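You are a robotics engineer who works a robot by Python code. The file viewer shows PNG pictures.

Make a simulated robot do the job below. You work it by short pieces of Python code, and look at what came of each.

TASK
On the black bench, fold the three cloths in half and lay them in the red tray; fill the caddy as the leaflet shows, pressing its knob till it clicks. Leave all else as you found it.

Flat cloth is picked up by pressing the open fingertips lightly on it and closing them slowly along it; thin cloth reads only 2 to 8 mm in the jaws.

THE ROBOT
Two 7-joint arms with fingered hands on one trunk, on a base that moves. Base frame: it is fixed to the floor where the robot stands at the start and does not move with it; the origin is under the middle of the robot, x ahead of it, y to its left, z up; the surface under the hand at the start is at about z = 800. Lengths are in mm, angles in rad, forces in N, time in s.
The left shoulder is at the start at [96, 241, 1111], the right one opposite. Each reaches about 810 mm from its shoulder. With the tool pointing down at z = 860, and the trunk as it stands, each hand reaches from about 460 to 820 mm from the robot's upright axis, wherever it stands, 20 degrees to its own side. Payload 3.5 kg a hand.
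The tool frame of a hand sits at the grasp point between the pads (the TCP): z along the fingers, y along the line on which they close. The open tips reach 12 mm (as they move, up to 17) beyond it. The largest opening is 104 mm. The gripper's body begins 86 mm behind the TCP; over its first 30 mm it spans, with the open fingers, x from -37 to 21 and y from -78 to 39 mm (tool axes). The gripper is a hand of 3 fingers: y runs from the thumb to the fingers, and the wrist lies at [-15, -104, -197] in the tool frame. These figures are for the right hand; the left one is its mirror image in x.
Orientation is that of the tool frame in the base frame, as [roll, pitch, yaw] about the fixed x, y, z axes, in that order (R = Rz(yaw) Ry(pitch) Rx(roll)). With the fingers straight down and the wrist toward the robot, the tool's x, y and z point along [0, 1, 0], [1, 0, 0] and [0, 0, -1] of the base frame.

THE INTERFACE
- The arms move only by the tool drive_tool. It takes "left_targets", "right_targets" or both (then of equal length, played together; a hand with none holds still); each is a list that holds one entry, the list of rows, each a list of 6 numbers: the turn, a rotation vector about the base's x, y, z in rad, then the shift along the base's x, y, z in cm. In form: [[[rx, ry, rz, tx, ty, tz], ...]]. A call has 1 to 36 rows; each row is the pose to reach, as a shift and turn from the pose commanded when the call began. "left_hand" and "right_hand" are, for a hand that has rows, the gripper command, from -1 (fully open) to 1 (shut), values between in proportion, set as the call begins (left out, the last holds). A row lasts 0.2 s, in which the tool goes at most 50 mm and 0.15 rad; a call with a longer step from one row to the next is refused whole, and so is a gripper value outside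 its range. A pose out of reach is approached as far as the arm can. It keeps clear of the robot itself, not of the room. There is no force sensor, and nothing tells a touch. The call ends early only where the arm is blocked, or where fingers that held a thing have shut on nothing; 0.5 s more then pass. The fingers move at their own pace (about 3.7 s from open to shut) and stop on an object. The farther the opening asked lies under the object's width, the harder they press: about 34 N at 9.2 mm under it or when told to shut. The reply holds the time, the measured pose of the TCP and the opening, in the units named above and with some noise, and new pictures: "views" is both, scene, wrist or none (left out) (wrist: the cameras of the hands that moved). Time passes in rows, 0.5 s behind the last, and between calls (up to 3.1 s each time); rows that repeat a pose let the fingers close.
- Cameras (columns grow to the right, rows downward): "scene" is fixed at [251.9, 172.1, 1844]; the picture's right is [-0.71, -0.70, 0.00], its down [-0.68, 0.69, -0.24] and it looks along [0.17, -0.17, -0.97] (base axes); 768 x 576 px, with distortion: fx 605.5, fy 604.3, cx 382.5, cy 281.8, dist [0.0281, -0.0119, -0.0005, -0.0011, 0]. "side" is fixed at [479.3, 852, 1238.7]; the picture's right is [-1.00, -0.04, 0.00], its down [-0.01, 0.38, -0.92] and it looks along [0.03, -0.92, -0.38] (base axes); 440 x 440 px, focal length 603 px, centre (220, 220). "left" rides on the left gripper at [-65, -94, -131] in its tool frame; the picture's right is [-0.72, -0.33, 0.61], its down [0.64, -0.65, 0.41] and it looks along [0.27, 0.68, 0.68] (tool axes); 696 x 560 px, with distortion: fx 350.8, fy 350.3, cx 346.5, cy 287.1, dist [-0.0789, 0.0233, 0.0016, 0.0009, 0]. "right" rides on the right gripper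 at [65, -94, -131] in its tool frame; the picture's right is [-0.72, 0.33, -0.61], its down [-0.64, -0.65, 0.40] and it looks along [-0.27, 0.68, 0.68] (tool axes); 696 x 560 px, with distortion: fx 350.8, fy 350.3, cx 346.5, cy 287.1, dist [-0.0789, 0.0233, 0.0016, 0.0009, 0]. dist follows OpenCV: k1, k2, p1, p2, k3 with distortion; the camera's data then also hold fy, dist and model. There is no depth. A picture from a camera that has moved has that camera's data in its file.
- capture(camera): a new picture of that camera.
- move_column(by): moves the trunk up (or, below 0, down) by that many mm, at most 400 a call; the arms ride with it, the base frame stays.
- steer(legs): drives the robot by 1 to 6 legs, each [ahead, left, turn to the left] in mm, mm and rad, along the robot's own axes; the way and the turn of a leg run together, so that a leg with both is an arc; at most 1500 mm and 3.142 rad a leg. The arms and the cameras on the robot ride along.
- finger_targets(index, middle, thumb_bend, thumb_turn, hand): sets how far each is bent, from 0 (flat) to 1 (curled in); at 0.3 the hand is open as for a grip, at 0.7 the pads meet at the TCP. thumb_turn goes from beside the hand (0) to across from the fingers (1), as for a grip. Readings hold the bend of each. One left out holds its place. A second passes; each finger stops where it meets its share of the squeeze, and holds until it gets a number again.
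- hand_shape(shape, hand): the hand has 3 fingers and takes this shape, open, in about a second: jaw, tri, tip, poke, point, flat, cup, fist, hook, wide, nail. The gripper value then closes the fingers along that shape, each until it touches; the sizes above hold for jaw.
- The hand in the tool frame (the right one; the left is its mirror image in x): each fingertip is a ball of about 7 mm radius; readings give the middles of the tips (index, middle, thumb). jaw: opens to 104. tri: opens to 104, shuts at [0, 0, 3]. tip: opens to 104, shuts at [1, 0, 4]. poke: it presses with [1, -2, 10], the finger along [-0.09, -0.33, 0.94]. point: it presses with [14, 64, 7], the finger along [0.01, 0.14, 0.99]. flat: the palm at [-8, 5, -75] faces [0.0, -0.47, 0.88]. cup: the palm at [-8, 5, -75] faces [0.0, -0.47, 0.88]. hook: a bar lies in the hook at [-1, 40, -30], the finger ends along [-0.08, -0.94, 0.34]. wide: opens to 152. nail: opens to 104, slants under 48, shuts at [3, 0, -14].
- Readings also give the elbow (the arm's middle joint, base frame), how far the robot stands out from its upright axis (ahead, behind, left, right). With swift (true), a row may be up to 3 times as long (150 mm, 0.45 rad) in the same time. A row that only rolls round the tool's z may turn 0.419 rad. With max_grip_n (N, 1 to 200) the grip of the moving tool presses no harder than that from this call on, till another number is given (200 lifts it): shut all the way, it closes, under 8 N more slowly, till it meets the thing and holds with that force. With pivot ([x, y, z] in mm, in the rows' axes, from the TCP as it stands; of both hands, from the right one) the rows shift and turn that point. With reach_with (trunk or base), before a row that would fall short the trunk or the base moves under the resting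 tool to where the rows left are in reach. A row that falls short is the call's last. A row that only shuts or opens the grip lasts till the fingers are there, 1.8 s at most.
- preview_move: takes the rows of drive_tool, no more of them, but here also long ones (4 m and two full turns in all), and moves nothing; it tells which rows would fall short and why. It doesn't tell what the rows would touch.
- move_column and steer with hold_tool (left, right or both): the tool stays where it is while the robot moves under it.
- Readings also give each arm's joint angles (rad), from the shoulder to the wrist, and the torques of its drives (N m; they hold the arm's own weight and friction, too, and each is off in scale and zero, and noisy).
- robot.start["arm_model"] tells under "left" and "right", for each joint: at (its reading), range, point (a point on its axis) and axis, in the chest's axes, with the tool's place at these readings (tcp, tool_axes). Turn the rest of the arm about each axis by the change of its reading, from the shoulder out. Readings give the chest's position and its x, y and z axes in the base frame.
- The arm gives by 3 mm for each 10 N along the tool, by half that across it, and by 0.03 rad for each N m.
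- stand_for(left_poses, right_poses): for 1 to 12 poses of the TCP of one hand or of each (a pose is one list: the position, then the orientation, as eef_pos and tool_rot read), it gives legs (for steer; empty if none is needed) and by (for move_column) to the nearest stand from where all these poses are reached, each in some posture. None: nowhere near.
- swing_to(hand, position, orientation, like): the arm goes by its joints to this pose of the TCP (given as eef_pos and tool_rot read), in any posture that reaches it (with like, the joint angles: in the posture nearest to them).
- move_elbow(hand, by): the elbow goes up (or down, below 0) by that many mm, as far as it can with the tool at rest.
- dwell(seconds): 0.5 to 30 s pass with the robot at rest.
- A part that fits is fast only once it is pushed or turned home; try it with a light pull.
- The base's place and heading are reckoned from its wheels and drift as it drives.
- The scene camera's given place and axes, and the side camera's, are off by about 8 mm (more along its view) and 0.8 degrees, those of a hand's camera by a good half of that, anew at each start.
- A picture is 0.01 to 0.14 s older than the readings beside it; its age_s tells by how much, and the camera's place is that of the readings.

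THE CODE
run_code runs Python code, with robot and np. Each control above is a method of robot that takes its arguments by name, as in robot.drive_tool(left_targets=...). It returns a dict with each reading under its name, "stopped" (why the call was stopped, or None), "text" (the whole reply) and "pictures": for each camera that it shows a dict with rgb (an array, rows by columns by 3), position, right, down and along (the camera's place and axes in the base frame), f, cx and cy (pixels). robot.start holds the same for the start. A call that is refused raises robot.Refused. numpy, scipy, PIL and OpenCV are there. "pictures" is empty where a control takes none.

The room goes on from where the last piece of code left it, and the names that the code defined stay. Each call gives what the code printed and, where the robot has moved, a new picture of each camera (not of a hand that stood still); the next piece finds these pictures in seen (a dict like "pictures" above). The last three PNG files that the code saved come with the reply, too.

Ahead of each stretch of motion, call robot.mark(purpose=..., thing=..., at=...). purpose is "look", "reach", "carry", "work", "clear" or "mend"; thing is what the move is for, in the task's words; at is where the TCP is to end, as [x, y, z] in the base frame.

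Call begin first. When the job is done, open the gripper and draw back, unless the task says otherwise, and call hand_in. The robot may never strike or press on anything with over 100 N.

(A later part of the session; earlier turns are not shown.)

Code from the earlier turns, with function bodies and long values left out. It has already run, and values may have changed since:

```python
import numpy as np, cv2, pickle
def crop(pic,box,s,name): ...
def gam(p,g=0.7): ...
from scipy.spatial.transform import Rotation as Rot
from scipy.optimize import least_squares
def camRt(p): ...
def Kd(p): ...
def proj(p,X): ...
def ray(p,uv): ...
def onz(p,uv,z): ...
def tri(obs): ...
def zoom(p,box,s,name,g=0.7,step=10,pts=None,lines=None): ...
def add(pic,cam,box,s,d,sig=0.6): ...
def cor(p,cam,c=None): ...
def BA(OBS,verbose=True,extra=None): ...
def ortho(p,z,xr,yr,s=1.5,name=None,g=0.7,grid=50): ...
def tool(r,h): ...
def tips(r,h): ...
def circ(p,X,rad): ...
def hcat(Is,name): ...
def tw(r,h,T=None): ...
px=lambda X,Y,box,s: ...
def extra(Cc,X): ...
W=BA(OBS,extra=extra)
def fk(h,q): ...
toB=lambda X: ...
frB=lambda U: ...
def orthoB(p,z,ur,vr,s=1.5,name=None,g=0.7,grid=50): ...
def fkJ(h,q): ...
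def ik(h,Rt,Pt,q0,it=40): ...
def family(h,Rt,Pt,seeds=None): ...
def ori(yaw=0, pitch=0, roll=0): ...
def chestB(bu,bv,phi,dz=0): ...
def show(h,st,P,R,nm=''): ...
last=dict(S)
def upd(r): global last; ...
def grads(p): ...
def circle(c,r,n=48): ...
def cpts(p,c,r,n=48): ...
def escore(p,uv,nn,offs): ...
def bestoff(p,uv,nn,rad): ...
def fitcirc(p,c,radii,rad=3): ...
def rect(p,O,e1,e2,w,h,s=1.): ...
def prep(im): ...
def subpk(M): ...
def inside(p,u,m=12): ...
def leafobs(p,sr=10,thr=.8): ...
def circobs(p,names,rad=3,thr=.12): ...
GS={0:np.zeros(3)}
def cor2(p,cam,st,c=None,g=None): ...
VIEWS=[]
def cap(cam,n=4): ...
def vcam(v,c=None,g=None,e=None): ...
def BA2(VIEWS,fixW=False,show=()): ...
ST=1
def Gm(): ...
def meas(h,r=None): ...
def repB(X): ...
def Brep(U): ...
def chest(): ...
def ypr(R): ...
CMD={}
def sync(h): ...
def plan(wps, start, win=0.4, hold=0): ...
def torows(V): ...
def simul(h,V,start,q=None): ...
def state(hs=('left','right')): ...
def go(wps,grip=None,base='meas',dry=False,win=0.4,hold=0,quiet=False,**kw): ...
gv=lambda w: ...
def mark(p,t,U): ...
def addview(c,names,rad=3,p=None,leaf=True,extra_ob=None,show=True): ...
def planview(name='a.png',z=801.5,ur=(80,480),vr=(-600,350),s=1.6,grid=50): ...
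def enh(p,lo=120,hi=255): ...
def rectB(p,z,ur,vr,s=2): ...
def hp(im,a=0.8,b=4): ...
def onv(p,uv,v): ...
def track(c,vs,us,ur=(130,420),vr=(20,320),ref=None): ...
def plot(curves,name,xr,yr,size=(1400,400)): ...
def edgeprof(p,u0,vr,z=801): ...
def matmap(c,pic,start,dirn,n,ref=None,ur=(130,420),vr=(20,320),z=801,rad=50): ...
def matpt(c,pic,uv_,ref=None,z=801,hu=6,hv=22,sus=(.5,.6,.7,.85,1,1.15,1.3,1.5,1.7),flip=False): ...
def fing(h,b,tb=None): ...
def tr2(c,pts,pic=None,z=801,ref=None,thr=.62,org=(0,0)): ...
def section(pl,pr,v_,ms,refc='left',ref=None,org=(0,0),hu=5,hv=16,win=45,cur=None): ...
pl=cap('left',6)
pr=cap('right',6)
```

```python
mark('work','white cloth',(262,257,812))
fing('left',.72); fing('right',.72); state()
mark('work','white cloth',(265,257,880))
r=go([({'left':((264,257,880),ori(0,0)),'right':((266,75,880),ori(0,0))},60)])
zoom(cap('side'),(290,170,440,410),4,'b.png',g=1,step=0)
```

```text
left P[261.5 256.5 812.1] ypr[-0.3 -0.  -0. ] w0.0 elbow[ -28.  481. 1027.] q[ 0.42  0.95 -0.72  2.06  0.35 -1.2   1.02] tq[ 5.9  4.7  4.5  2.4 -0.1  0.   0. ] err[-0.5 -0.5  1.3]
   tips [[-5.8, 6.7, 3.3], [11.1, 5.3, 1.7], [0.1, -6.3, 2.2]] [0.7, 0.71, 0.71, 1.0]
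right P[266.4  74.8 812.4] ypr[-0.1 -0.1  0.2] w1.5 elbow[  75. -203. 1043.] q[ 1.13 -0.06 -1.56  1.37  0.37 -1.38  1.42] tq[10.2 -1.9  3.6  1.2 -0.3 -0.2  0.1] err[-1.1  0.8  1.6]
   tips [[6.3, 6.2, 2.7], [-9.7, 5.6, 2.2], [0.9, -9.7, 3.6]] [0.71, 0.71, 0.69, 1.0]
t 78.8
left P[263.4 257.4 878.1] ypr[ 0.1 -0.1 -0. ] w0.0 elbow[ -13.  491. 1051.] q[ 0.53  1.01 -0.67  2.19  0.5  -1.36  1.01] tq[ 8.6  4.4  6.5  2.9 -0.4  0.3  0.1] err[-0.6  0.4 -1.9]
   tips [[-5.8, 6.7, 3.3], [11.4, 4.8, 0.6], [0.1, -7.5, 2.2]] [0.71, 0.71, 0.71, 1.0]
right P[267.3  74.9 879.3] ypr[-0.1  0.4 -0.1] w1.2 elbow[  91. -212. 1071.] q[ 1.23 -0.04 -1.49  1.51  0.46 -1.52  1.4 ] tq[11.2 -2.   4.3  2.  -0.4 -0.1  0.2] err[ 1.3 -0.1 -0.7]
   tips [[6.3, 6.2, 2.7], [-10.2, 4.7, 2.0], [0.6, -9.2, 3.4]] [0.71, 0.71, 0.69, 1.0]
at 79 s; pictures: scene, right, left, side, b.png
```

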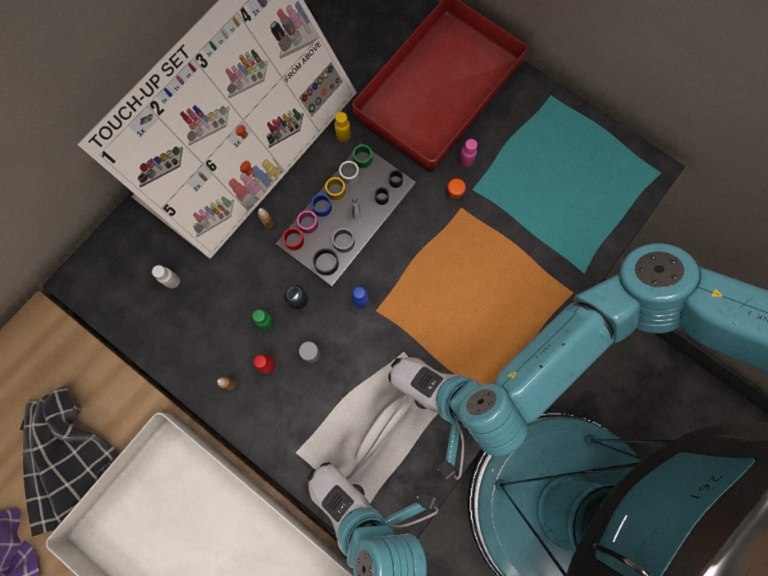

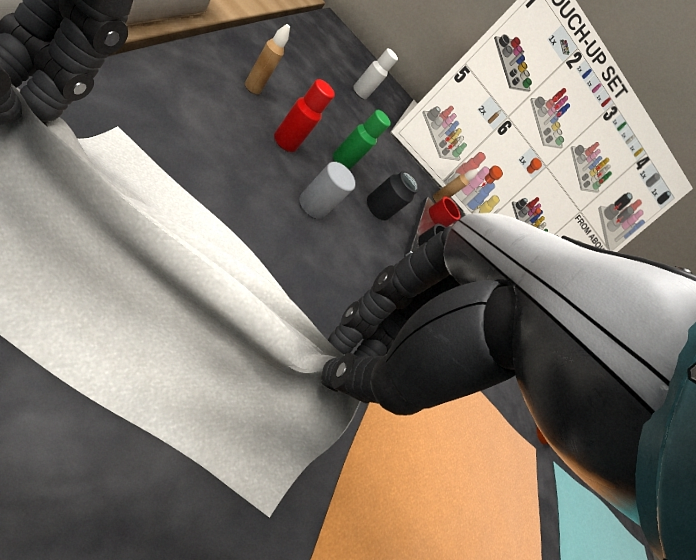

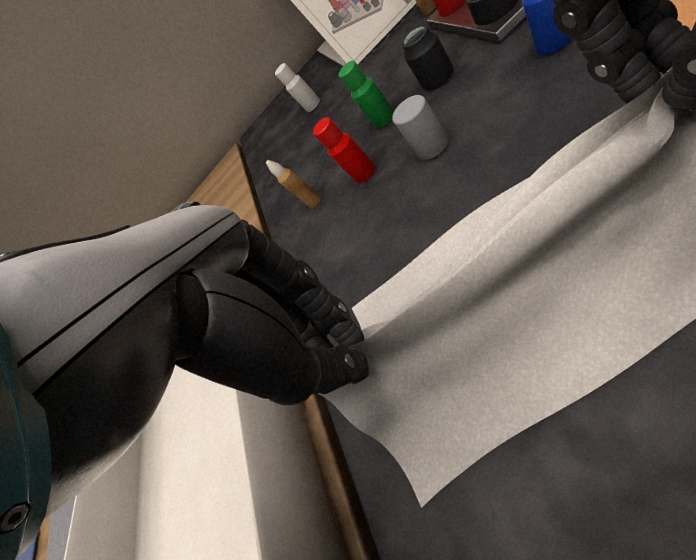

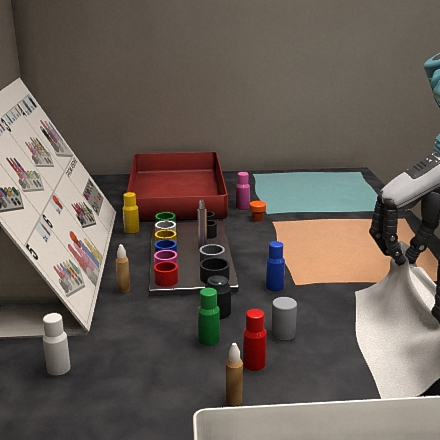

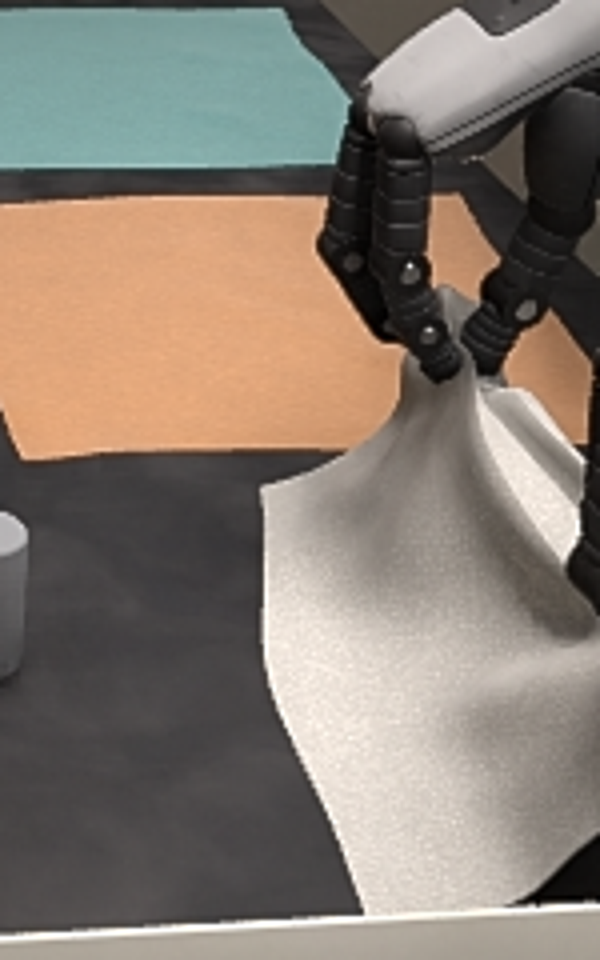

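```python
mark('carry','white cloth',(300,257,985))
r=go([({'left':((266,258,950),ori(0,0)),'right':((266,74,950),ori(0,0))},90),({'left':((300,258,985),ori(0,0)),'right':((300,74,985),ori(0,0))},90)])
pl=cap('left',4); pr=cap('right',4); ps=cap('side',4)
zoom(ps,(300,100,440,380),4.5,'b.png',g=1,step=20)
```

```text
t 80.9
left P[300.2 257.5 984.4] ypr[ 0.1 -0.2  0. ] w0.0 elbow[  36.  477. 1076.] q[ 0.84  0.95 -0.59  2.15  0.75 -1.61  0.89] tq[ 9.5  3.9  6.8  2.3 -0.5  0.5  0.1] err[ 0.2 -0.5 -0.6]
   tips [[-5.8, 6.7, 3.3], [11.4, 4.8, 0.6], [0.1, -7.5, 2.2]] [0.71, 0.71, 0.71, 1.0]
right P[299.7  74.7 984.5] ypr[ 0.1 -0.3 -0.3] w1.2 elbow[ 119. -210. 1163.] q[ 1.56 -0.05 -1.48  1.46  0.79 -1.53  1.38] tq[13.6 -0.6  4.9 -0.2 -0.4 -0.3  0.2] err[-0.3  0.7 -0.5]
   tips [[6.3, 6.2, 2.7], [-10.2, 4.7, 2.0], [0.5, -10.2, 3.1]] [0.71, 0.71, 0.69, 1.0]
at 81 s; pictures: scene, right, left, side, b.png
```

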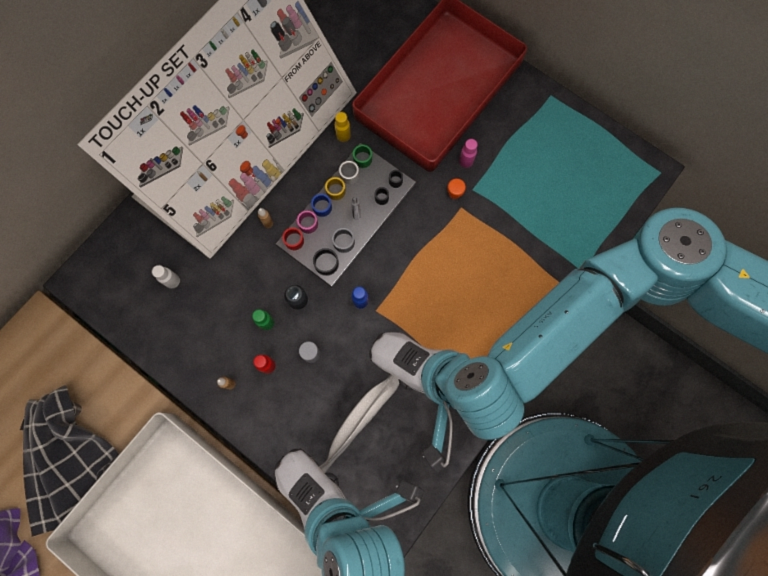

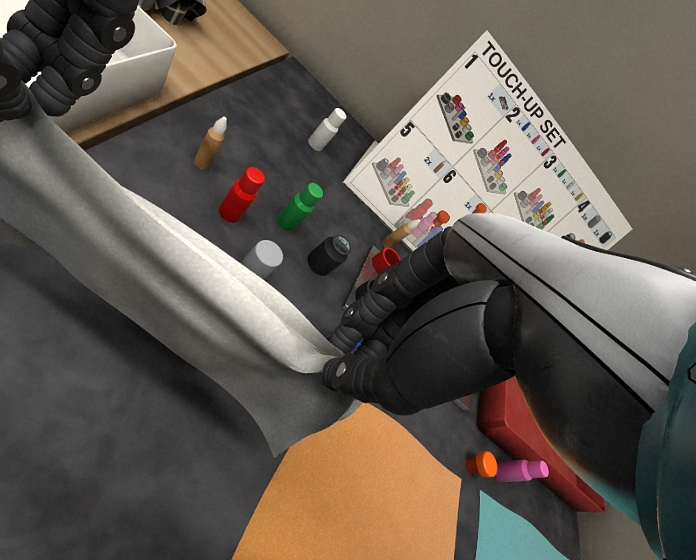

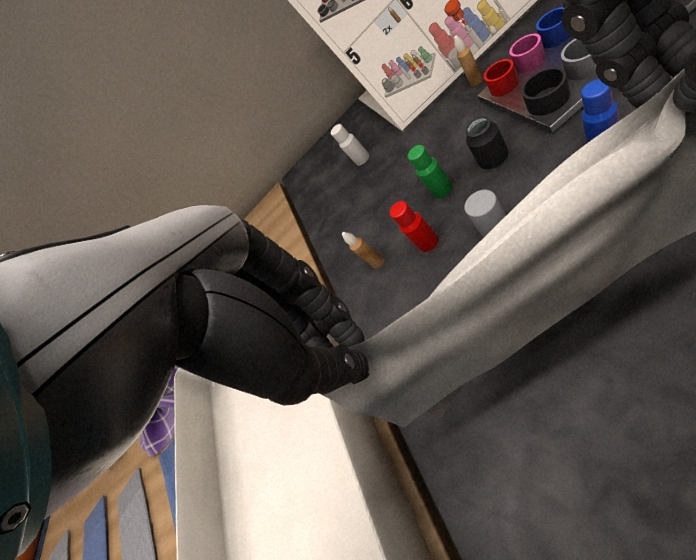

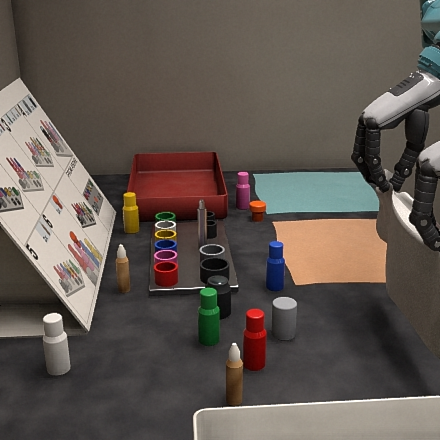

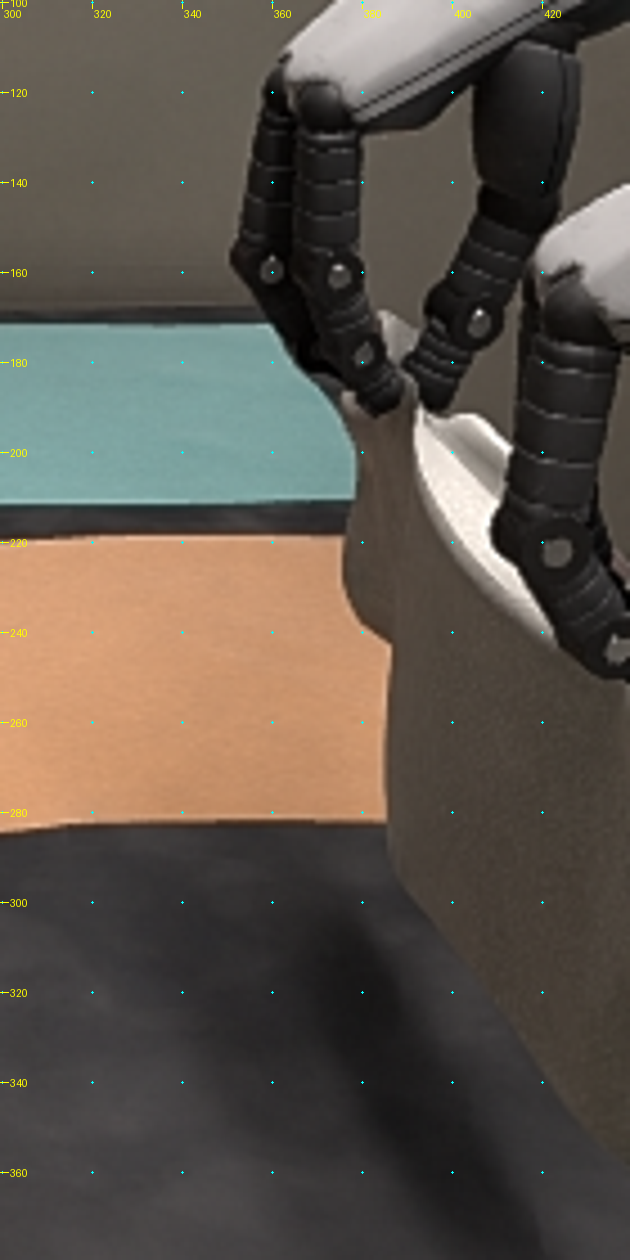

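```python
def onu(p,uv,u):
    t,d=ray(p,uv); t=toB(t); d=toB(d); return np.round(t+d*((u-t[0])/d[:,0])[:,None])
ql,qr,qs=cor2(pl,'left',ST),cor2(pr,'right',ST),cor(ps,'side')
for u in (292,300):
    print('near edge L',onu(ql,[(402,426),(480,376),(560,320),(640,268),(690,235)],u).tolist())
    print('near edge R',onu(qr,[(273,455),(240,405),(160,350),(80,283),(5,220)],u).tolist())
for u in (305,312): print('far edge',onu(qs,[(386,290),(400,308),(420,336),(438,356)],u).tolist())
p=planview(z=960,ur=(200,400),vr=(0,340),s=4,grid=25)
hcat([zoom(pl,(300,40,696,460),2,None,g=.6,step=0),zoom(pr,(0,60,396,480),2,None,g=.6,step=0)],'b.png')
```

```text
near edge L [[292.0, 287.0, 889.0], [292.0, 223.0, 882.0], [292.0, 161.0, 880.0], [292.0, 104.0, 870.0], [292.0, 70.0, 866.0]]
near edge R [[292.0, 16.0, 811.0], [292.0, 80.0, 868.0], [292.0, 148.0, 866.0], [292.0, 212.0, 878.0], [292.0, 262.0, 888.0]]
near edge L [[300.0, 296.0, 868.0], [300.0, 226.0, 861.0], [300.0, 159.0, 858.0], [300.0, 97.0, 848.0], [300.0, 59.0, 843.0]]
near edge R [[300.0, 5.0, 783.0], [300.0, 74.0, 845.0], [300.0, 148.0, 843.0], [300.0, 218.0, 857.0], [300.0, 273.0, 867.0]]
far edge [[305.0, 122.0, 854.0], [305.0, 173.0, 857.0], [305.0, 236.0, 859.0], [305.0, 283.0, 865.0]]
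far edge [[312.0, 140.0, 864.0], [312.0, 189.0, 867.0], [312.0, 251.0, 869.0], [312.0, 297.0, 875.0]]
at 82 s; pictures: a.png, b.png
```

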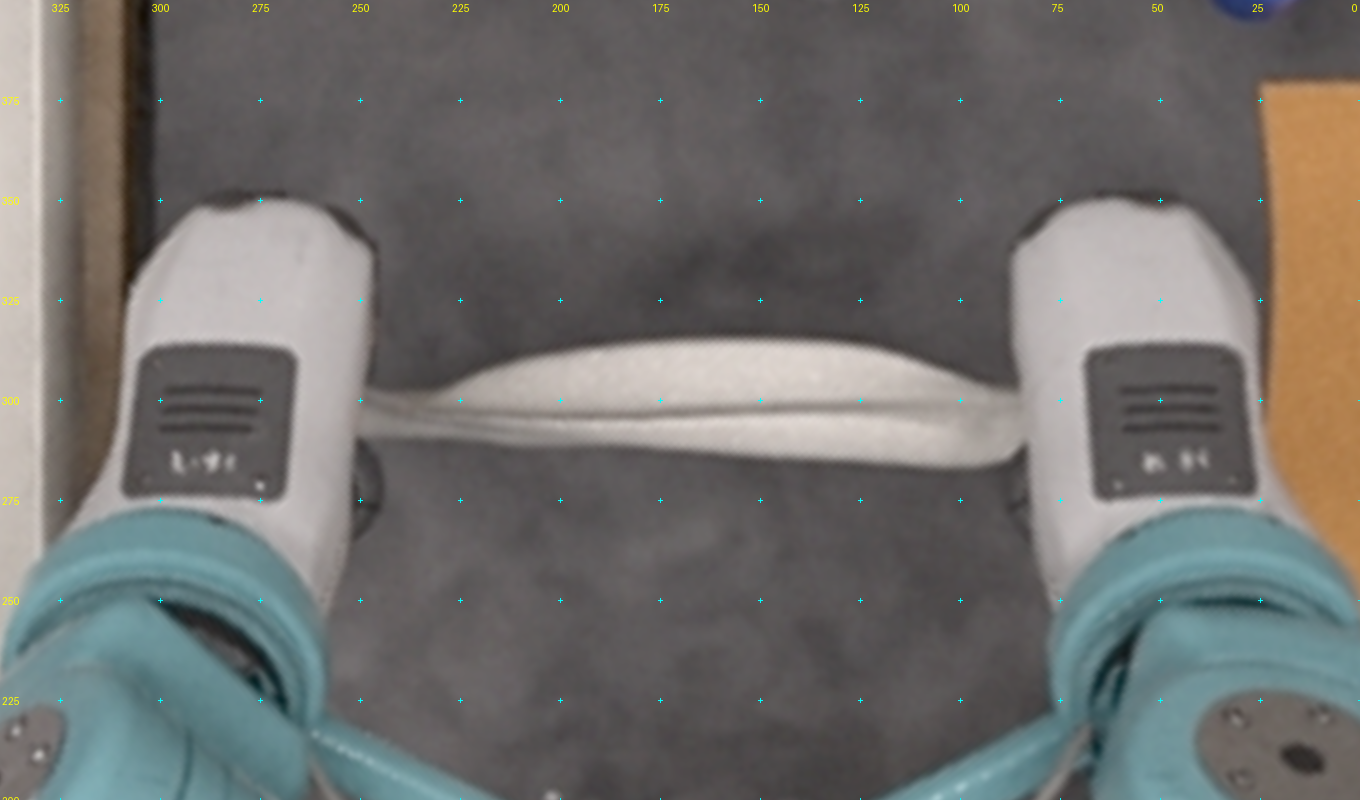

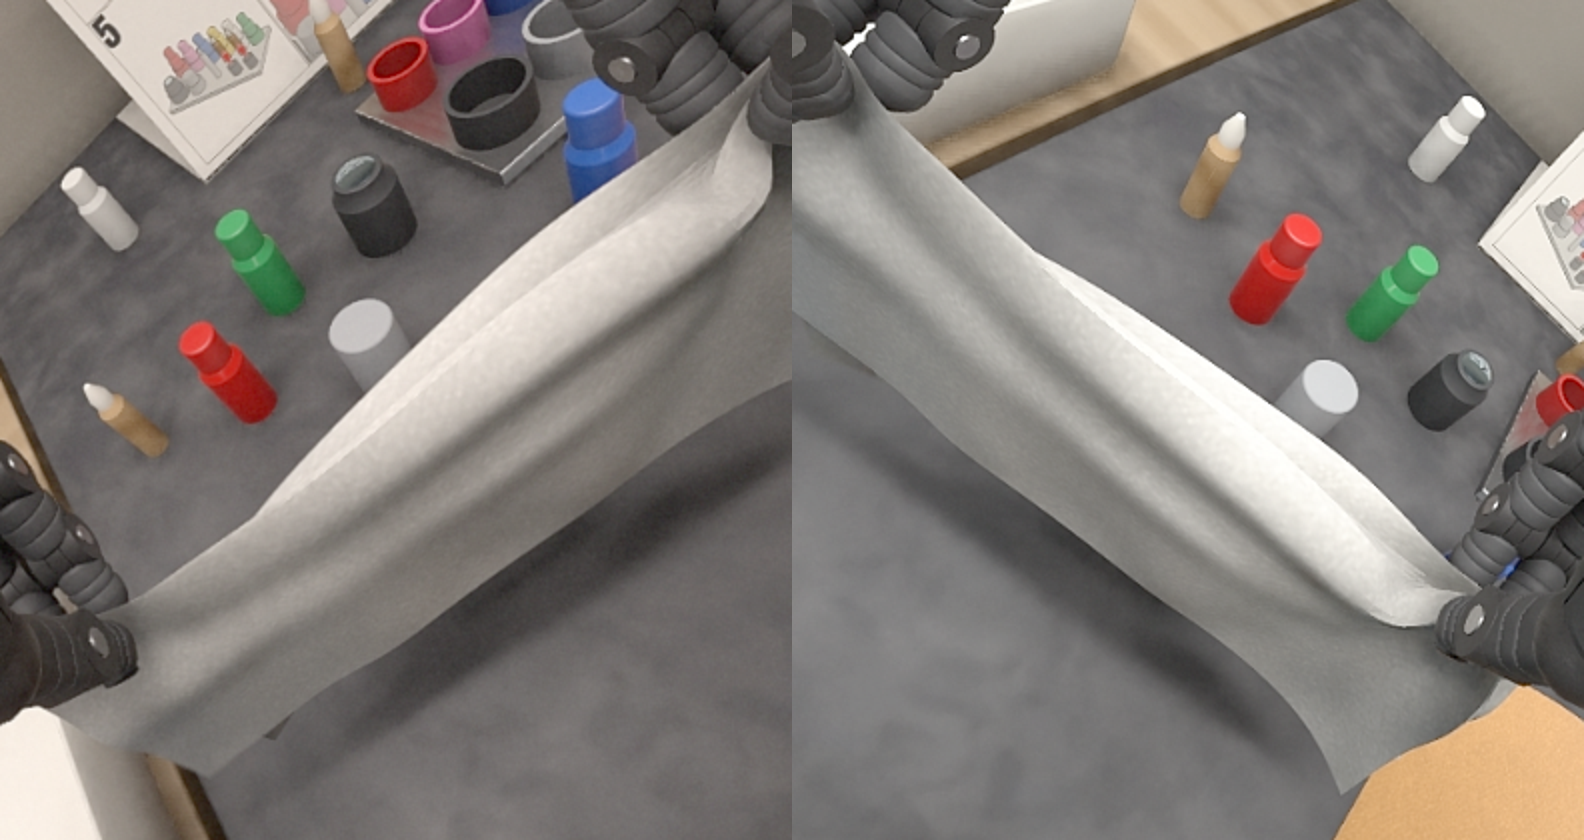

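```python
print(last['robot x, y, heading'],last['chest position'])
def basepose():
    Rc,tc=chest(); phi=np.degrees(np.arctan2(-Rc[0,1],Rc[1,1])); b=repB([*last['robot x, y, heading'][:2],0]); return b[0],b[1],phi
print(basepose())
COL={0:(75.0,1115.9,12.2),90:(44.9,1206.2,7.33)}
def chestB(bu,bv,phi,dz=90):
    x,z,pt=[COL[0][i]+(COL[90][i]-COL[0][i])*dz/90 for i in range(3)]
    Rz=Rot.from_euler('z',phi,degrees=True).as_matrix()
    return Rz@Rot.from_euler('y',pt,degrees=True).as_matrix(),np.array([bu,bv,0])+Rz@np.array([x,0,z])
for st in [(-50,-150,-15,90),(-40,-110,-22,90),(-60,-190,-10,90)]:
    print(st,'right shoulder',np.round(chestB(*st)[0]@[20,-240.5,0]+chestB(*st)[1]))
    show('left',st,(635,-310,935),ori(-10,15),'far');show('right',st,(635,-493,935),ori(-10,15),'far')
    show('left',st,(520,-310,820),ori(-10,0),'rel');show('right',st,(520,-493,820),ori(-10,0),'rel')
    show('left',st,(275,-305,812),ori(-10,0),'teal');show('right',st,(275,-490,812),ori(-10,0),'teal')
    show('right',st,(330,-490,1010),ori(-10,0),'tealup')
    show('left',st,(275,-25,812),ori(0,0),'or');show('left',st,(330,-25,1010),ori(0,0),'orup')
```

```text
[-213.9, -3.0, 0.005] [-169.2, -0.8, 1205.2]
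(np.float64(-219.55145030276447), np.float64(21.73568150922786), np.float64(-6.211331521864766))
(-50, -150, -15, 90) right shoulder [ -50. -399. 1204.]
far left: [ 264 -110 1045] [ 309  -58 1056] [ 349  -26 1114] [ 360  -33 1180] [ 343  -72 1234]  q4 0.95 q [ 1.4  0.  -1.3  1.   0.4 -1.1  1.2]
far right: [ 227 -370 1083] [ 210 -441 1053] [ 205 -513 1086] [ 215 -539 1156] [ 233 -505 1223]  q4 0.88 q [ 1.2  0.2 -0.9  0.9  0.5 -0.8  0.5]
rel left: [208 -97 985] [269 -42 997] [ 329  -16 1061] [ 353  -33 1136] [ 339  -82 1201]  q4 1.13 q [ 1.2  0.1 -1.4  1.1  0.4 -1.2  1.3]
rel right: [ 168 -360  996] [ 139 -467  976] [ 144 -559 1034] [ 175 -587 1124] [ 216 -544 1207]  q4 1.22 q [ 1.   0.4 -1.   1.2  0.6 -1.   0.6]
teal left: [ 18 -54 931] [153  -8 920] [267  -9 982] [ 329  -53 1091] [ 305 -131 1212]  q4 1.82 q [ 0.9  0.  -1.6  1.8  0.1 -1.8  1.7]
teal right: [ -20 -302  918] [ -95 -493  919] [ -57 -649 1033] [   4 -685 1118] [  81 -672 1199]  q4 2.24 q [ 0.3  1.  -0.8  2.2  0.3 -1.2  1. ]
tealup right: [  70 -582  994] [  44 -662 1085] [  34 -689 1177] [  34 -686 1254] [  43 -653 1341]  q4 2.31 q [ 1.5  1.1 -1.3  2.3  1.  -1.4  1.1]
or left NONE
orup left NONE
(-40, -110, -22, 90) right shoulder [ -70. -357. 1204.]
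far left: [ 273 -102 1034] [ 334  -41 1046] [ 380  -11 1109] [ 391  -23 1191] [ 367  -66 1248]  q4 1.05 q [ 1.4  0.1 -1.3  1.1  0.3 -1.2  1.3]
far right: [ 229 -399 1183] [ 225 -380 1140] [ 210 -421 1106] [ 207 -463 1139] [ 218 -448 1183]  q4 0.50 q [ 1.3 -0.1 -0.1  0.5  0.1 -0.7 -0.1]
rel left: [217 -87 982] [294 -28 993] [ 358   -7 1058] [ 382  -31 1146] [ 359  -84 1210]  q4 1.18 q [ 1.2  0.1 -1.4  1.2  0.4 -1.3  1.4]
rel right: [ 174 -348 1024] [ 142 -430 1000] [ 137 -509 1043] [ 159 -537 1120] [ 196 -502 1191]  q4 1.01 q [ 1.1  0.3 -1.   1.   0.6 -0.9  0.4]
teal left: [ 58 -30 930] [192  -5 927] [297 -21 992] [ 346  -70 1100] [ 318 -132 1205]  q4 1.76 q [ 0.9 -0.  -1.6  1.8  0.2 -1.9  1.8]
teal right: [   3 -281  920] [ -93 -454  917] [ -83 -606 1031] [ -29 -647 1124] [  46 -637 1211]  q4 2.12 q [ 0.5  1.  -0.8  2.1  0.4 -1.1  0.8]
tealup right: [  66 -507  978] [  19 -610 1063] [   1 -649 1163] [   0 -649 1247] [  16 -610 1347]  q4 2.17 q [ 1.4  1.  -1.2  2.2  1.  -1.3  0.9]
or left NONE
orup left NONE
(-60, -190, -10, 90) right shoulder [ -38. -438. 1204.]
far left: [ 256 -120 1051] [ 294  -70 1066] [ 325  -42 1115] [ 336  -48 1178] [ 322  -85 1229]  q4 0.90 q [ 1.4 -0.  -1.3  0.9  0.4 -1.   1.1]
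far right: [ 223 -387 1058] [ 210 -478 1035] [ 214 -557 1084] [ 229 -577 1168] [ 248 -531 1242]  q4 1.03 q [ 1.2  0.3 -1.   1.   0.4 -0.9  0.7]
rel left: [ 192 -117  987] [248 -57 998] [ 306  -25 1062] [ 331  -40 1137] [ 321  -91 1201]  q4 1.12 q [ 1.2  0.  -1.4  1.1  0.5 -1.2  1.2]
rel right: [ 164 -368  989] [ 140 -485  963] [ 155 -595 1031] [ 191 -620 1125] [ 233 -573 1213]  q4 1.33 q [ 1.   0.5 -1.   1.3  0.5 -1.1  0.7]
teal left: [-18 -84 932] [114 -16 913] [248  -3 982] [ 319  -54 1110] [ 289 -143 1230]  q4 1.89 q [ 0.9  0.1 -1.6  1.9  0.1 -1.8  1.6]
teal right: [ -43 -327  922] [ -92 -531  920] [ -27 -685 1028] [  45 -715 1112] [ 130 -690 1197]  q4 2.31 q [ 0.3  1.  -0.8  2.3  0.2 -1.3  1.1]
tealup right: [  89 -640 1016] [  76 -704 1112] [  71 -720 1188] [  71 -716 1257] [  77 -680 1346]  q4 2.39 q [ 1.6  1.1 -1.4  2.4  0.9 -1.4  1.3]
or left: [-100  -51  953] [-43 157 941] [ 110  263 1014] [ 206  259 1077] [ 301  190 1155]  q4 2.51 q [ 0.2  1.  -1.   2.5 -0.1 -1.5  1.4]
orup left NONE
at 82 s; pictures: none, as the robot has not moved
```

```python
TST=(-45,-125,-20)
def xf(U,R,a,b):
    # pose at stand a -> same pose on the body at stand b
    Rz=Rot.from_euler('z',b[2]-a[2],degrees=True).as_matrix()
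    return Rz@(np.array(U,float)-[a[0],a[1],0])+[b[0],b[1],0],Rz@R
bp=basepose()
L1=xf((575,-305,1045),ori(-10,12),TST,bp); R1=xf((575,-488,1045),ori(-10,12),TST,bp); print(L1[0],R1[0])
wp=[({'left':((305,250,1040),ori(0,3)),'right':((308,67,1040),ori(0,3))},120),({'left':L1,'right':R1},170)]
go(wp,dry=True)
mark('carry','white cloth',R1[0])
r=go(wp,win=.6); print(r['stands out'])
```

```text
[ 425.48   -5.31 1045.  ] [ 469.1  -183.03 1045.  ]
rows 14 every row is in reach
left 
left max ik err 0.0 elbow [[38, 476, 1078], [68, 455, 1087], [118, 384, 1082], [148, 308, 1091], [159, 237, 1111], [159, 230, 1113]] q [ 1.35  0.1  -0.99  1.38  0.28 -1.62  1.04]
right max ik err 0.0 elbow [[119, -210, 1166], [122, -228, 1190], [114, -289, 1188], [100, -333, 1185], [91, -353, 1184], [91, -354, 1184]] q [ 1.61  0.43 -1.36  1.22  0.91 -1.01  0.71]
t 86.4
left P[ 426.3   -4.5 1045.8] ypr[ 3.8 12.3 -0.1] w0.0 elbow[ 158.  230. 1113.] q[ 1.34  0.1  -0.98  1.38  0.27 -1.62  1.03] tq[17.1 -1.8  6.2  2.7 -0.6  0.4  0.1] err[0.9 0.8 0.8]
   tips [[-5.8, 6.7, 3.3], [11.4, 4.8, 0.6], [0.1, -7.5, 2.2]] [0.71, 0.71, 0.71, 1.0]
right P[ 468.8 -183.6 1045. ] ypr[ 3.5 12.   0.2] w1.2 elbow[  90. -354. 1190.] q[ 1.63  0.44 -1.4   1.22  0.93 -0.99  0.74] tq[15.9  0.8  4.8 -0.9 -0.3  0.2  0.2] err[-0.3 -0.5  0. ]
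   tips [[6.3, 6.2, 2.7], [-10.2, 4.7, 2.0], [0.5, -10.2, 3.1]] [0.71, 0.71, 0.69, 1.0]
[750.0, 240.0, 320.0, 410.0]
at 86 s; pictures: scene, right, left, side
```

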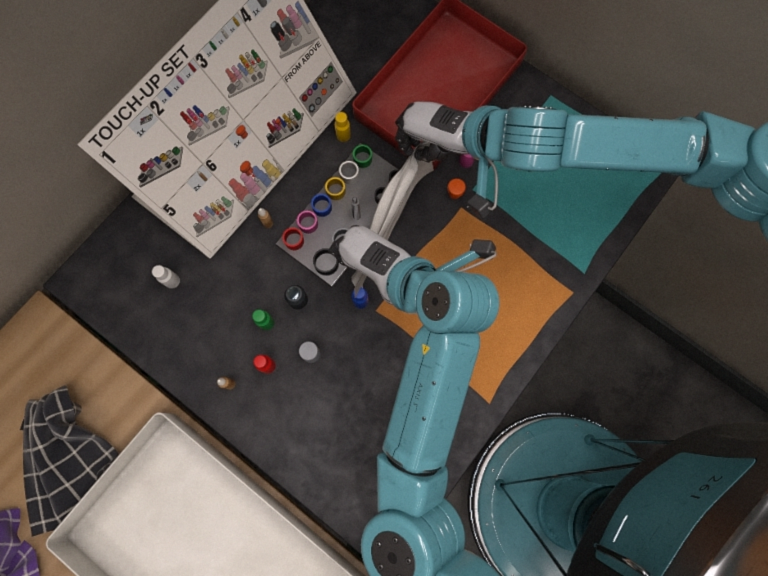

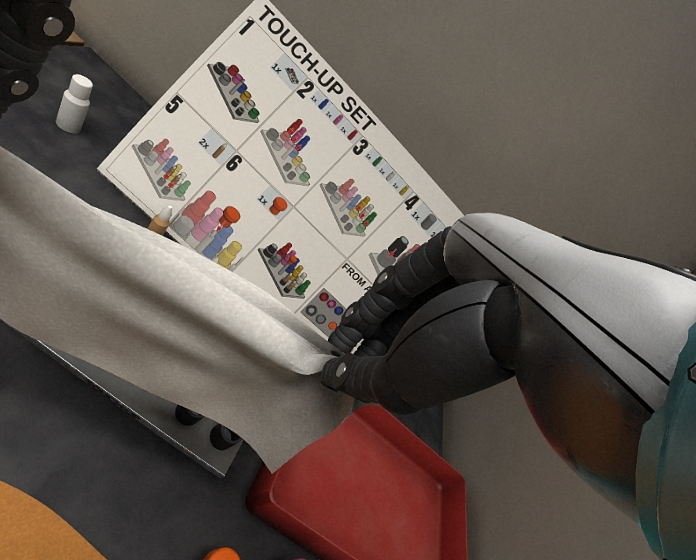

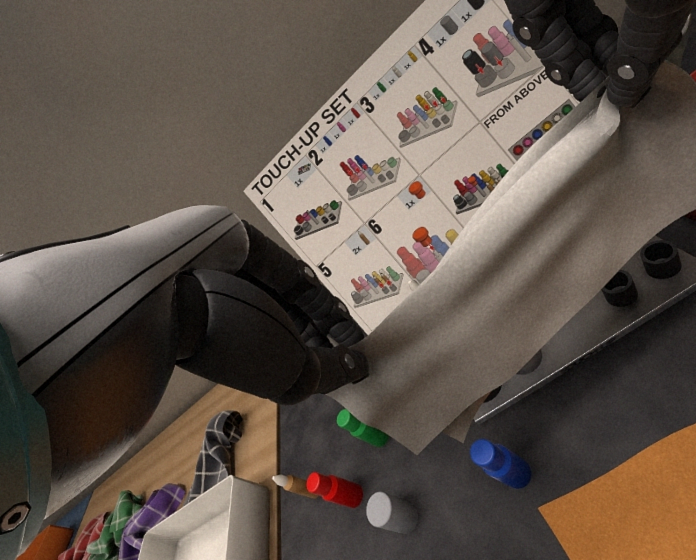

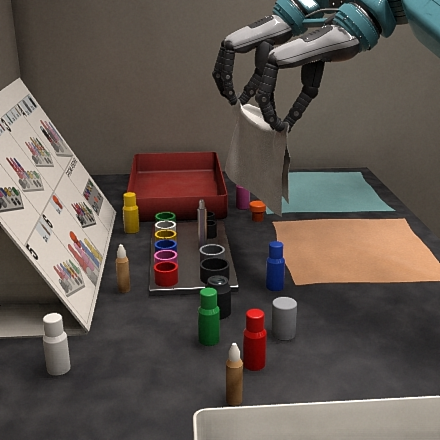

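```python
pl=cap('left',3); ps=cap('side',4); ql=cor2(pl,'left',ST); qs=cor(ps,'side')
zoom(ps,(200,80,320,230),7,'a.png',g=.7,step=10)
def simpath(h,st,poses,q,n=8,show=True):
    Rc,tc=chestB(*st); R,P=fkJ(h,q)[:2]; cur=(Rc@P+tc,Rc@R); worst=0; s=''
    for P1,R1_ in poses:
        rv=Rot.from_matrix(R1_@cur[1].T).as_rotvec()
        for k in range(1,n+1):
            P=cur[0]+(np.array(P1)-cur[0])*k/n; R=Rot.from_rotvec(rv*k/n).as_matrix()@cur[1]
            q,e=ik(h,Rc.T@R,Rc.T@(P-tc),q); pts=fkJ(h,q)[2]@Rc.T+tc; worst=min(worst,pts[3][1]-73,pts[5][1]-62,pts[1][1]-62)
        cur=(np.array(P1,float),R1_); s+=' el%s q2 %.2f q4 %.2f q6 %.2f e%.0f |'%(np.round(pts[3]).astype(int),q[1],q[3],q[5],e)
    if show: print(s,'wall gap %.0f'%(worst+585))
    return q
Rc,tc=chest(); P,R=meas('right'); F=family('right',Rc.T@R,Rc.T@(P-tc),[last['right_joint angles']])
for q in F[::3]:
    el=Rc@fkJ('right',q)[2][3]+tc
    if el[2]<1130:
        print(np.round(el),np.round(q,2)); simpath('right',TST,[((575,-488,1045),ori(-10,12)),((645,-488,935),ori(-10,15)),((530,-488,826),ori(-10,0)),((530,-488,950),ori(-10,0))],q)
```

```text
[  87. -151. 1083.] [ 1.17 -0.37  0.32  1.22 -0.29 -1.34 -0.3 ]
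 el[ 212 -367 1083] q2 -0.37 q4 1.22 q6 -1.34 e0 | el[ 221 -411 1116] q2 -0.24 q4 0.45 q6 -0.70 e0 | el[ 169 -370 1013] q2 -0.31 q4 1.02 q6 -1.08 e0 | el[ 193 -364 1047] q2 -0.36 q4 1.23 q6 -1.42 e0 | wall gap 38
[  88. -186. 1071.] [ 1.14 -0.23  0.09  1.22 -0.12 -1.37 -0.15]
 el[ 205 -401 1071] q2 -0.23 q4 1.22 q6 -1.37 e0 | el[ 219 -420 1114] q2 -0.19 q4 0.45 q6 -0.71 e0 | el[ 159 -399 1003] q2 -0.19 q4 1.02 q6 -1.11 e0 | el[ 183 -399 1034] q2 -0.21 q4 1.23 q6 -1.45 e0 | wall gap 38
[  89. -223. 1069.] [ 1.14 -0.08 -0.13  1.22  0.07 -1.37  0.01]
 el[ 197 -438 1069] q2 -0.08 q4 1.22 q6 -1.37 e0 | el[ 218 -428 1113] q2 -0.14 q4 0.45 q6 -0.71 e0 | el[ 151 -429 1000] q2 -0.06 q4 1.02 q6 -1.11 e0 | el[ 174 -437 1031] q2 -0.06 q4 1.23 q6 -1.46 e0 | wall gap 38
[  90. -260. 1076.] [ 1.17  0.06 -0.35  1.22  0.25 -1.35  0.17]
 el[ 189 -474 1076] q2 0.06 q4 1.22 q6 -1.35 e0 | el[ 216 -437 1115] q2 -0.09 q4 0.45 q6 -0.70 e0 | el[ 146 -461 1006] q2 0.07 q4 1.02 q6 -1.09 e0 | el[ 167 -475 1039] q2 0.09 q4 1.23 q6 -1.43 e0 | wall gap 37
[  91. -293. 1093.] [ 1.24  0.19 -0.58  1.22  0.42 -1.3   0.32]
 el[ 182 -506 1093] q2 0.19 q4 1.22 q6 -1.30 e0 | el[ 215 -445 1119] q2 -0.04 q4 0.45 q6 -0.69 e0 | el[ 145 -489 1020] q2 0.18 q4 1.02 q6 -1.04 e0 | el[ 161 -509 1056] q2 0.22 q4 1.23 q6 -1.37 e0 | wall gap 3
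[  91. -321. 1117.] [ 1.33  0.3  -0.82  1.22  0.59 -1.22  0.46]
 el[ 176 -533 1117] q2 0.29 q4 1.22 q6 -1.22 e0 | el[ 215 -452 1124] q2 -0.00 q4 0.45 q6 -0.66 e0 | el[ 147 -513 1039] q2 0.27 q4 1.02 q6 -0.98 e0 | el[ 158 -537 1081] q2 0.33 q4 1.23 q6 -1.29 e0 | wall gap -25
at 87 s; pictures: a.png
```

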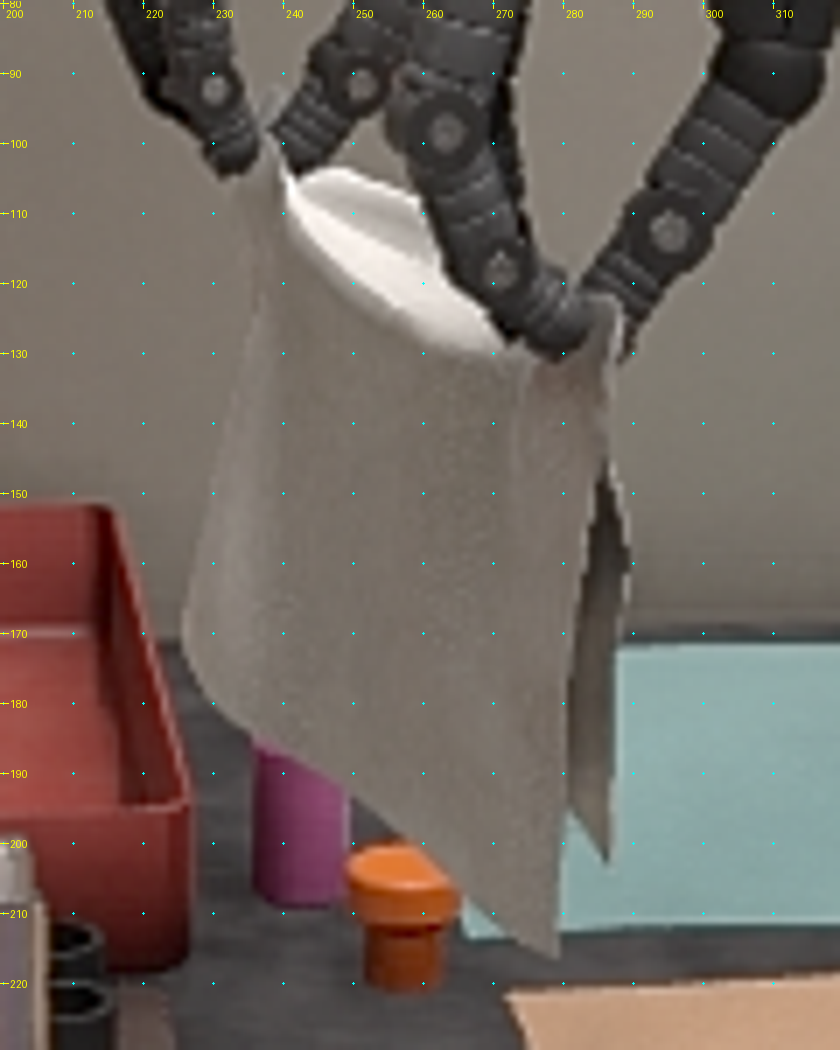

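```python
for n,a,b in (('nearL',(286.3,202.5),(417,455)),('farL',(279,216),(463,442))):
    X,e=tri([(qs,a),(ql,b)]); print(n,np.round(toB(X)),e)
mark('carry','white cloth',(575,-488,1045))
r=upd(robot.move_elbow(hand='right',by=-118)); print(r['stopped'],r['time_s']); state(['right'])
simpath('right',TST,[((575,-488,1045),ori(-10,12)),((645,-488,935),ori(-10,15)),((530,-488,826),ori(-10,0)),((530,-488,950),ori(-10,0))],np.array(last['right_joint angles']))
def legto(tg):
    a=basepose(); dphi=np.radians(tg[2]-a[2]); d=Rot.from_euler('z',-a[2],degrees=True).as_matrix()[:2,:2]@np.array([tg[0]-a[0],tg[1]-a[1]])
    if abs(dphi)>1e-4:
        s,c=np.sin(dphi)/dphi,(1-np.cos(dphi))/dphi; d=np.linalg.solve([[s,-c],[c,s]],d)
    return [float(d[0]),float(d[1]),float(dphi)]
print(legto(TST))
```

```text
nearL [420.  26. 941.] [array([1.1, 0.4]), array([-0.5, -2.5])]
farL [426.   2. 912.] [array([0.6, 0.2]), array([-0.3, -1.3])]
None 88.6
right P[ 469. -184. 1045.] ypr[ 3.5 12.   0.2] w1.2 elbow[  91. -258. 1075.] q[ 1.17  0.05 -0.33  1.22  0.24 -1.35  0.16] tq[15.   0.4  1.9  5.2 -0.1  0.4  0.2] err[-0.1 -1.   0. ]
   tips [[6.3, 6.2, 2.7], [-10.2, 4.7, 2.0], [0.5, -10.2, 3.1]] [0.71, 0.71, 0.69, 1.0]
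 el[ 190 -471 1075] q2 0.05 q4 1.22 q6 -1.35 e0 | el[ 216 -436 1115] q2 -0.09 q4 0.45 q6 -0.71 e0 | el[ 147 -458 1006] q2 0.06 q4 1.02 q6 -1.09 e0 | el[ 167 -472 1038] q2 0.08 q4 1.23 q6 -1.43 e0 | wall gap 38
[203.75670286126336, -103.48420986685024, -0.24065131038571422]
at 89 s; pictures: scene, side
```

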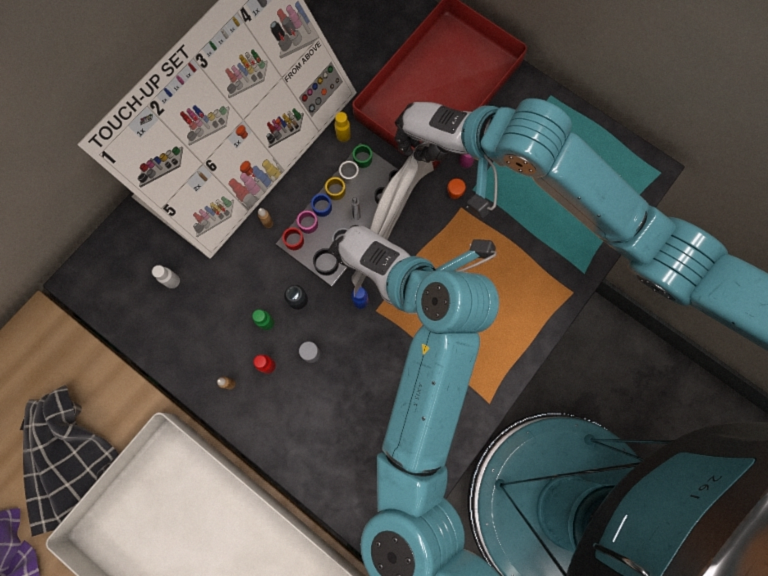

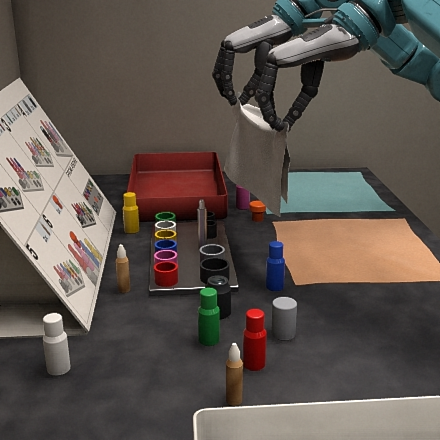

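```python
def newstand():
    global ST
    g=GS[ST].copy(); ST=max(GS)+1; GS[ST]=g; CMD.clear()
def locate(cams=('left','right'),names=(),sr=(20,6),verbose=True):
    pics={c:cap(c,3) for c in cams}
    for s_ in sr:
        obs={}
        for c,p in pics.items():
            q=cor2(p,c,ST); obs[c]={**leafobs(q,sr=min(s_,10) if s_<20 else 10,thr=.8)}
            if s_<10: obs[c].update(circobs(q,names,2.5))
        def res(g): return np.concatenate([(proj(cor2(pics[c],c,ST,g=g*[1,1,1e-3]),[W[k] for k in o])-np.array(list(o.values()))).ravel() for c,o in obs.items() if o])
        s=least_squares(res,GS[ST]*[1,1,1e3],loss='cauchy',f_scale=.5); GS[ST]=s.x*[1,1,1e-3]
    if verbose: print('located',{c:len(o) for c,o in obs.items()},'median px %.2f'%np.median(np.abs(s.fun)),'base',np.round(basepose(),1))
    for c,o in obs.items():
        q=cor2(pics[c],c,ST); o={k:(u,.3) for k,u in o.items() if np.linalg.norm(proj(q,W[k])[0]-u)<1.5}
        if o: VIEWS.append(dict(p=pics[c],cam=c,st=ST,ob=o))
    return pics
mark('carry','white cloth',(575,-488,1045))
r=upd(robot.steer(legs=[legto(TST)])); print(r['stopped'],r['time_s']); newstand(); print(np.round(basepose(),1))
pics=locate(); state()
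```

```text
None 90.7
[ -45.5 -124.7  -20.3]
located {'left': 19, 'right': 3} median px 0.23 base [ -42.2 -126.5  -20.2]
left P[ 576.3 -306.8 1045.4] ypr[-10.3  12.2  -0.2] w0.0 elbow[ 373.  -14. 1112.] q[ 1.34  0.1  -0.98  1.38  0.27 -1.62  1.03] tq[16.5 -1.6  5.9  3.  -0.7  0.2  0.1]
   tips [[-5.8, 6.7, 3.3], [11.4, 4.8, 0.6], [0.1, -7.5, 2.2]] [0.71, 0.71, 0.71, 1.0]
right P[ 574.8 -491.3 1044.5] ypr[-10.5  12.    0.2] w1.2 elbow[ 190. -471. 1075.] q[ 1.17  0.05 -0.34  1.22  0.24 -1.35  0.16] tq[15.5  0.5  2.1  5.1 -0.1  0.5  0.1]
   tips [[6.3, 6.2, 2.7], [-10.2, 4.7, 2.0], [0.5, -10.2, 3.1]] [0.71, 0.71, 0.69, 1.0]
at 91 s; pictures: scene, right, left, side
```

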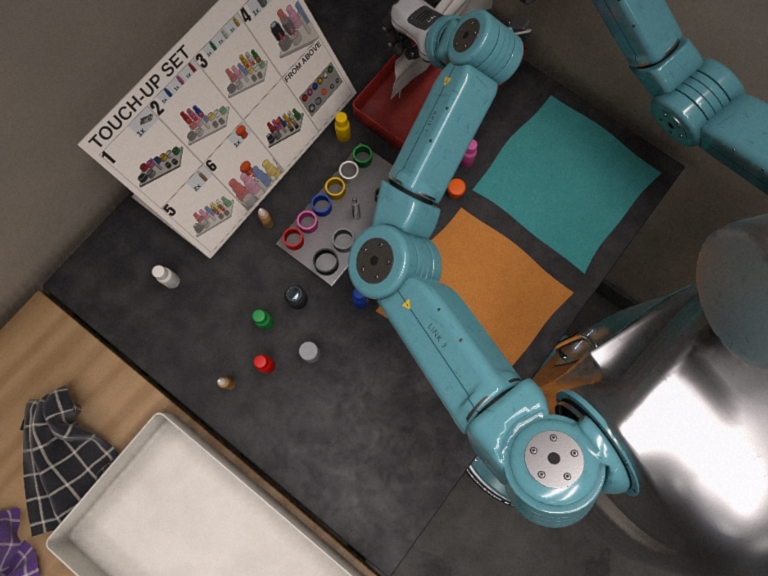

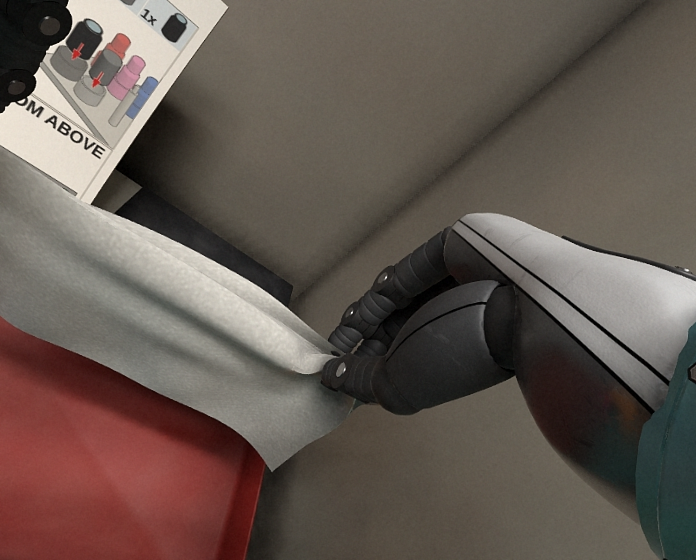

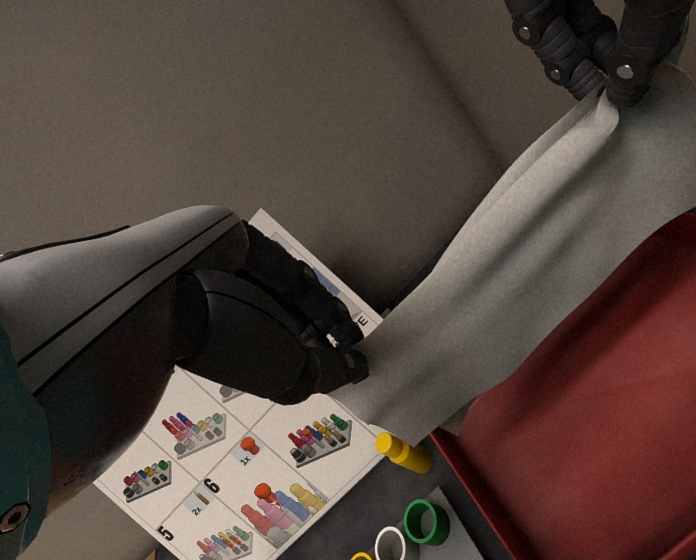

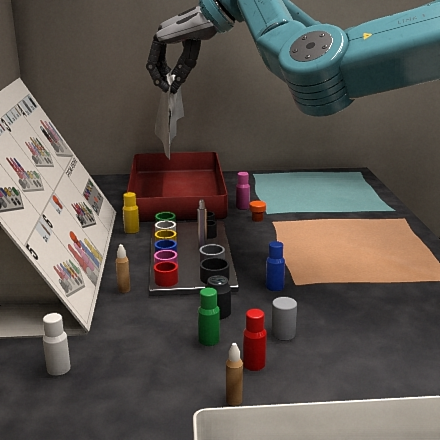

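```python
def both(u,z,pitch=0,vl=-305,vr=-488.5,yaw=-10,ur=None): return {'left':((u,vl,z),ori(yaw,pitch)),'right':((u if ur is None else ur,vr,z),ori(yaw,pitch))}
wp=[(both(645,985,15),90),(both(647,948,15),60),(both(590,885,8),70)]
go(wp+[(both(527,832,0),70)],dry=True)
mark('carry','white cloth',(527,-488,832))
r=go(wp,win=.5)
zoom(cap('side'),(110,90,260,230),6,'a.png',g=.7,step=0)
```

```text
rows 23 every row is in reach
left 
left max ik err 0.0 elbow [[374, -14, 1112], [369, -18, 1102], [359, -19, 1080], [347, -13, 1053], [332, -10, 1030], [329, -10, 1026]] q [ 1.03  0.07 -1.09  1.21  0.21 -1.37  1.15]
right max ik err 0.0 elbow [[191, -471, 1075], [213, -446, 1110], [209, -441, 1096], [180, -451, 1045], [150, -458, 1009], [144, -459, 1003]] q [ 0.89  0.07 -0.37  1.06  0.23 -1.12  0.12]
t 95.6
left P[ 590. -305.  885.] ypr[-10.    7.9   0.1] w0.0 elbow[ 347.  -13. 1054.] q[ 1.14  0.08 -1.06  1.13  0.18 -1.29  1.1 ] tq[16.9 -2.8  5.6  3.6 -0.5  0.3  0.1] err[-0. -0.  0.]
   tips [[-5.8, 6.7, 3.3], [11.4, 4.8, 0.6], [0.1, -7.5, 2.2]] [0.71, 0.71, 0.71, 1.0]
right P[ 590.3 -487.9  885.7] ypr[-10.2   8.2  -0. ] w1.2 elbow[ 179. -470. 1054.] q[ 1.1   0.08 -0.58  0.85  0.35 -0.93  0.24] tq[15.4  0.2  2.6  5.5 -0.1  0.4  0.2] err[0.3 0.6 0.7]
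   tips [[6.3, 6.2, 2.7], [-10.2, 4.7, 2.0], [0.5, -10.2, 3.1]] [0.71, 0.71, 0.69, 1.0]
at 96 s; pictures: scene, right, left, side, a.png
```

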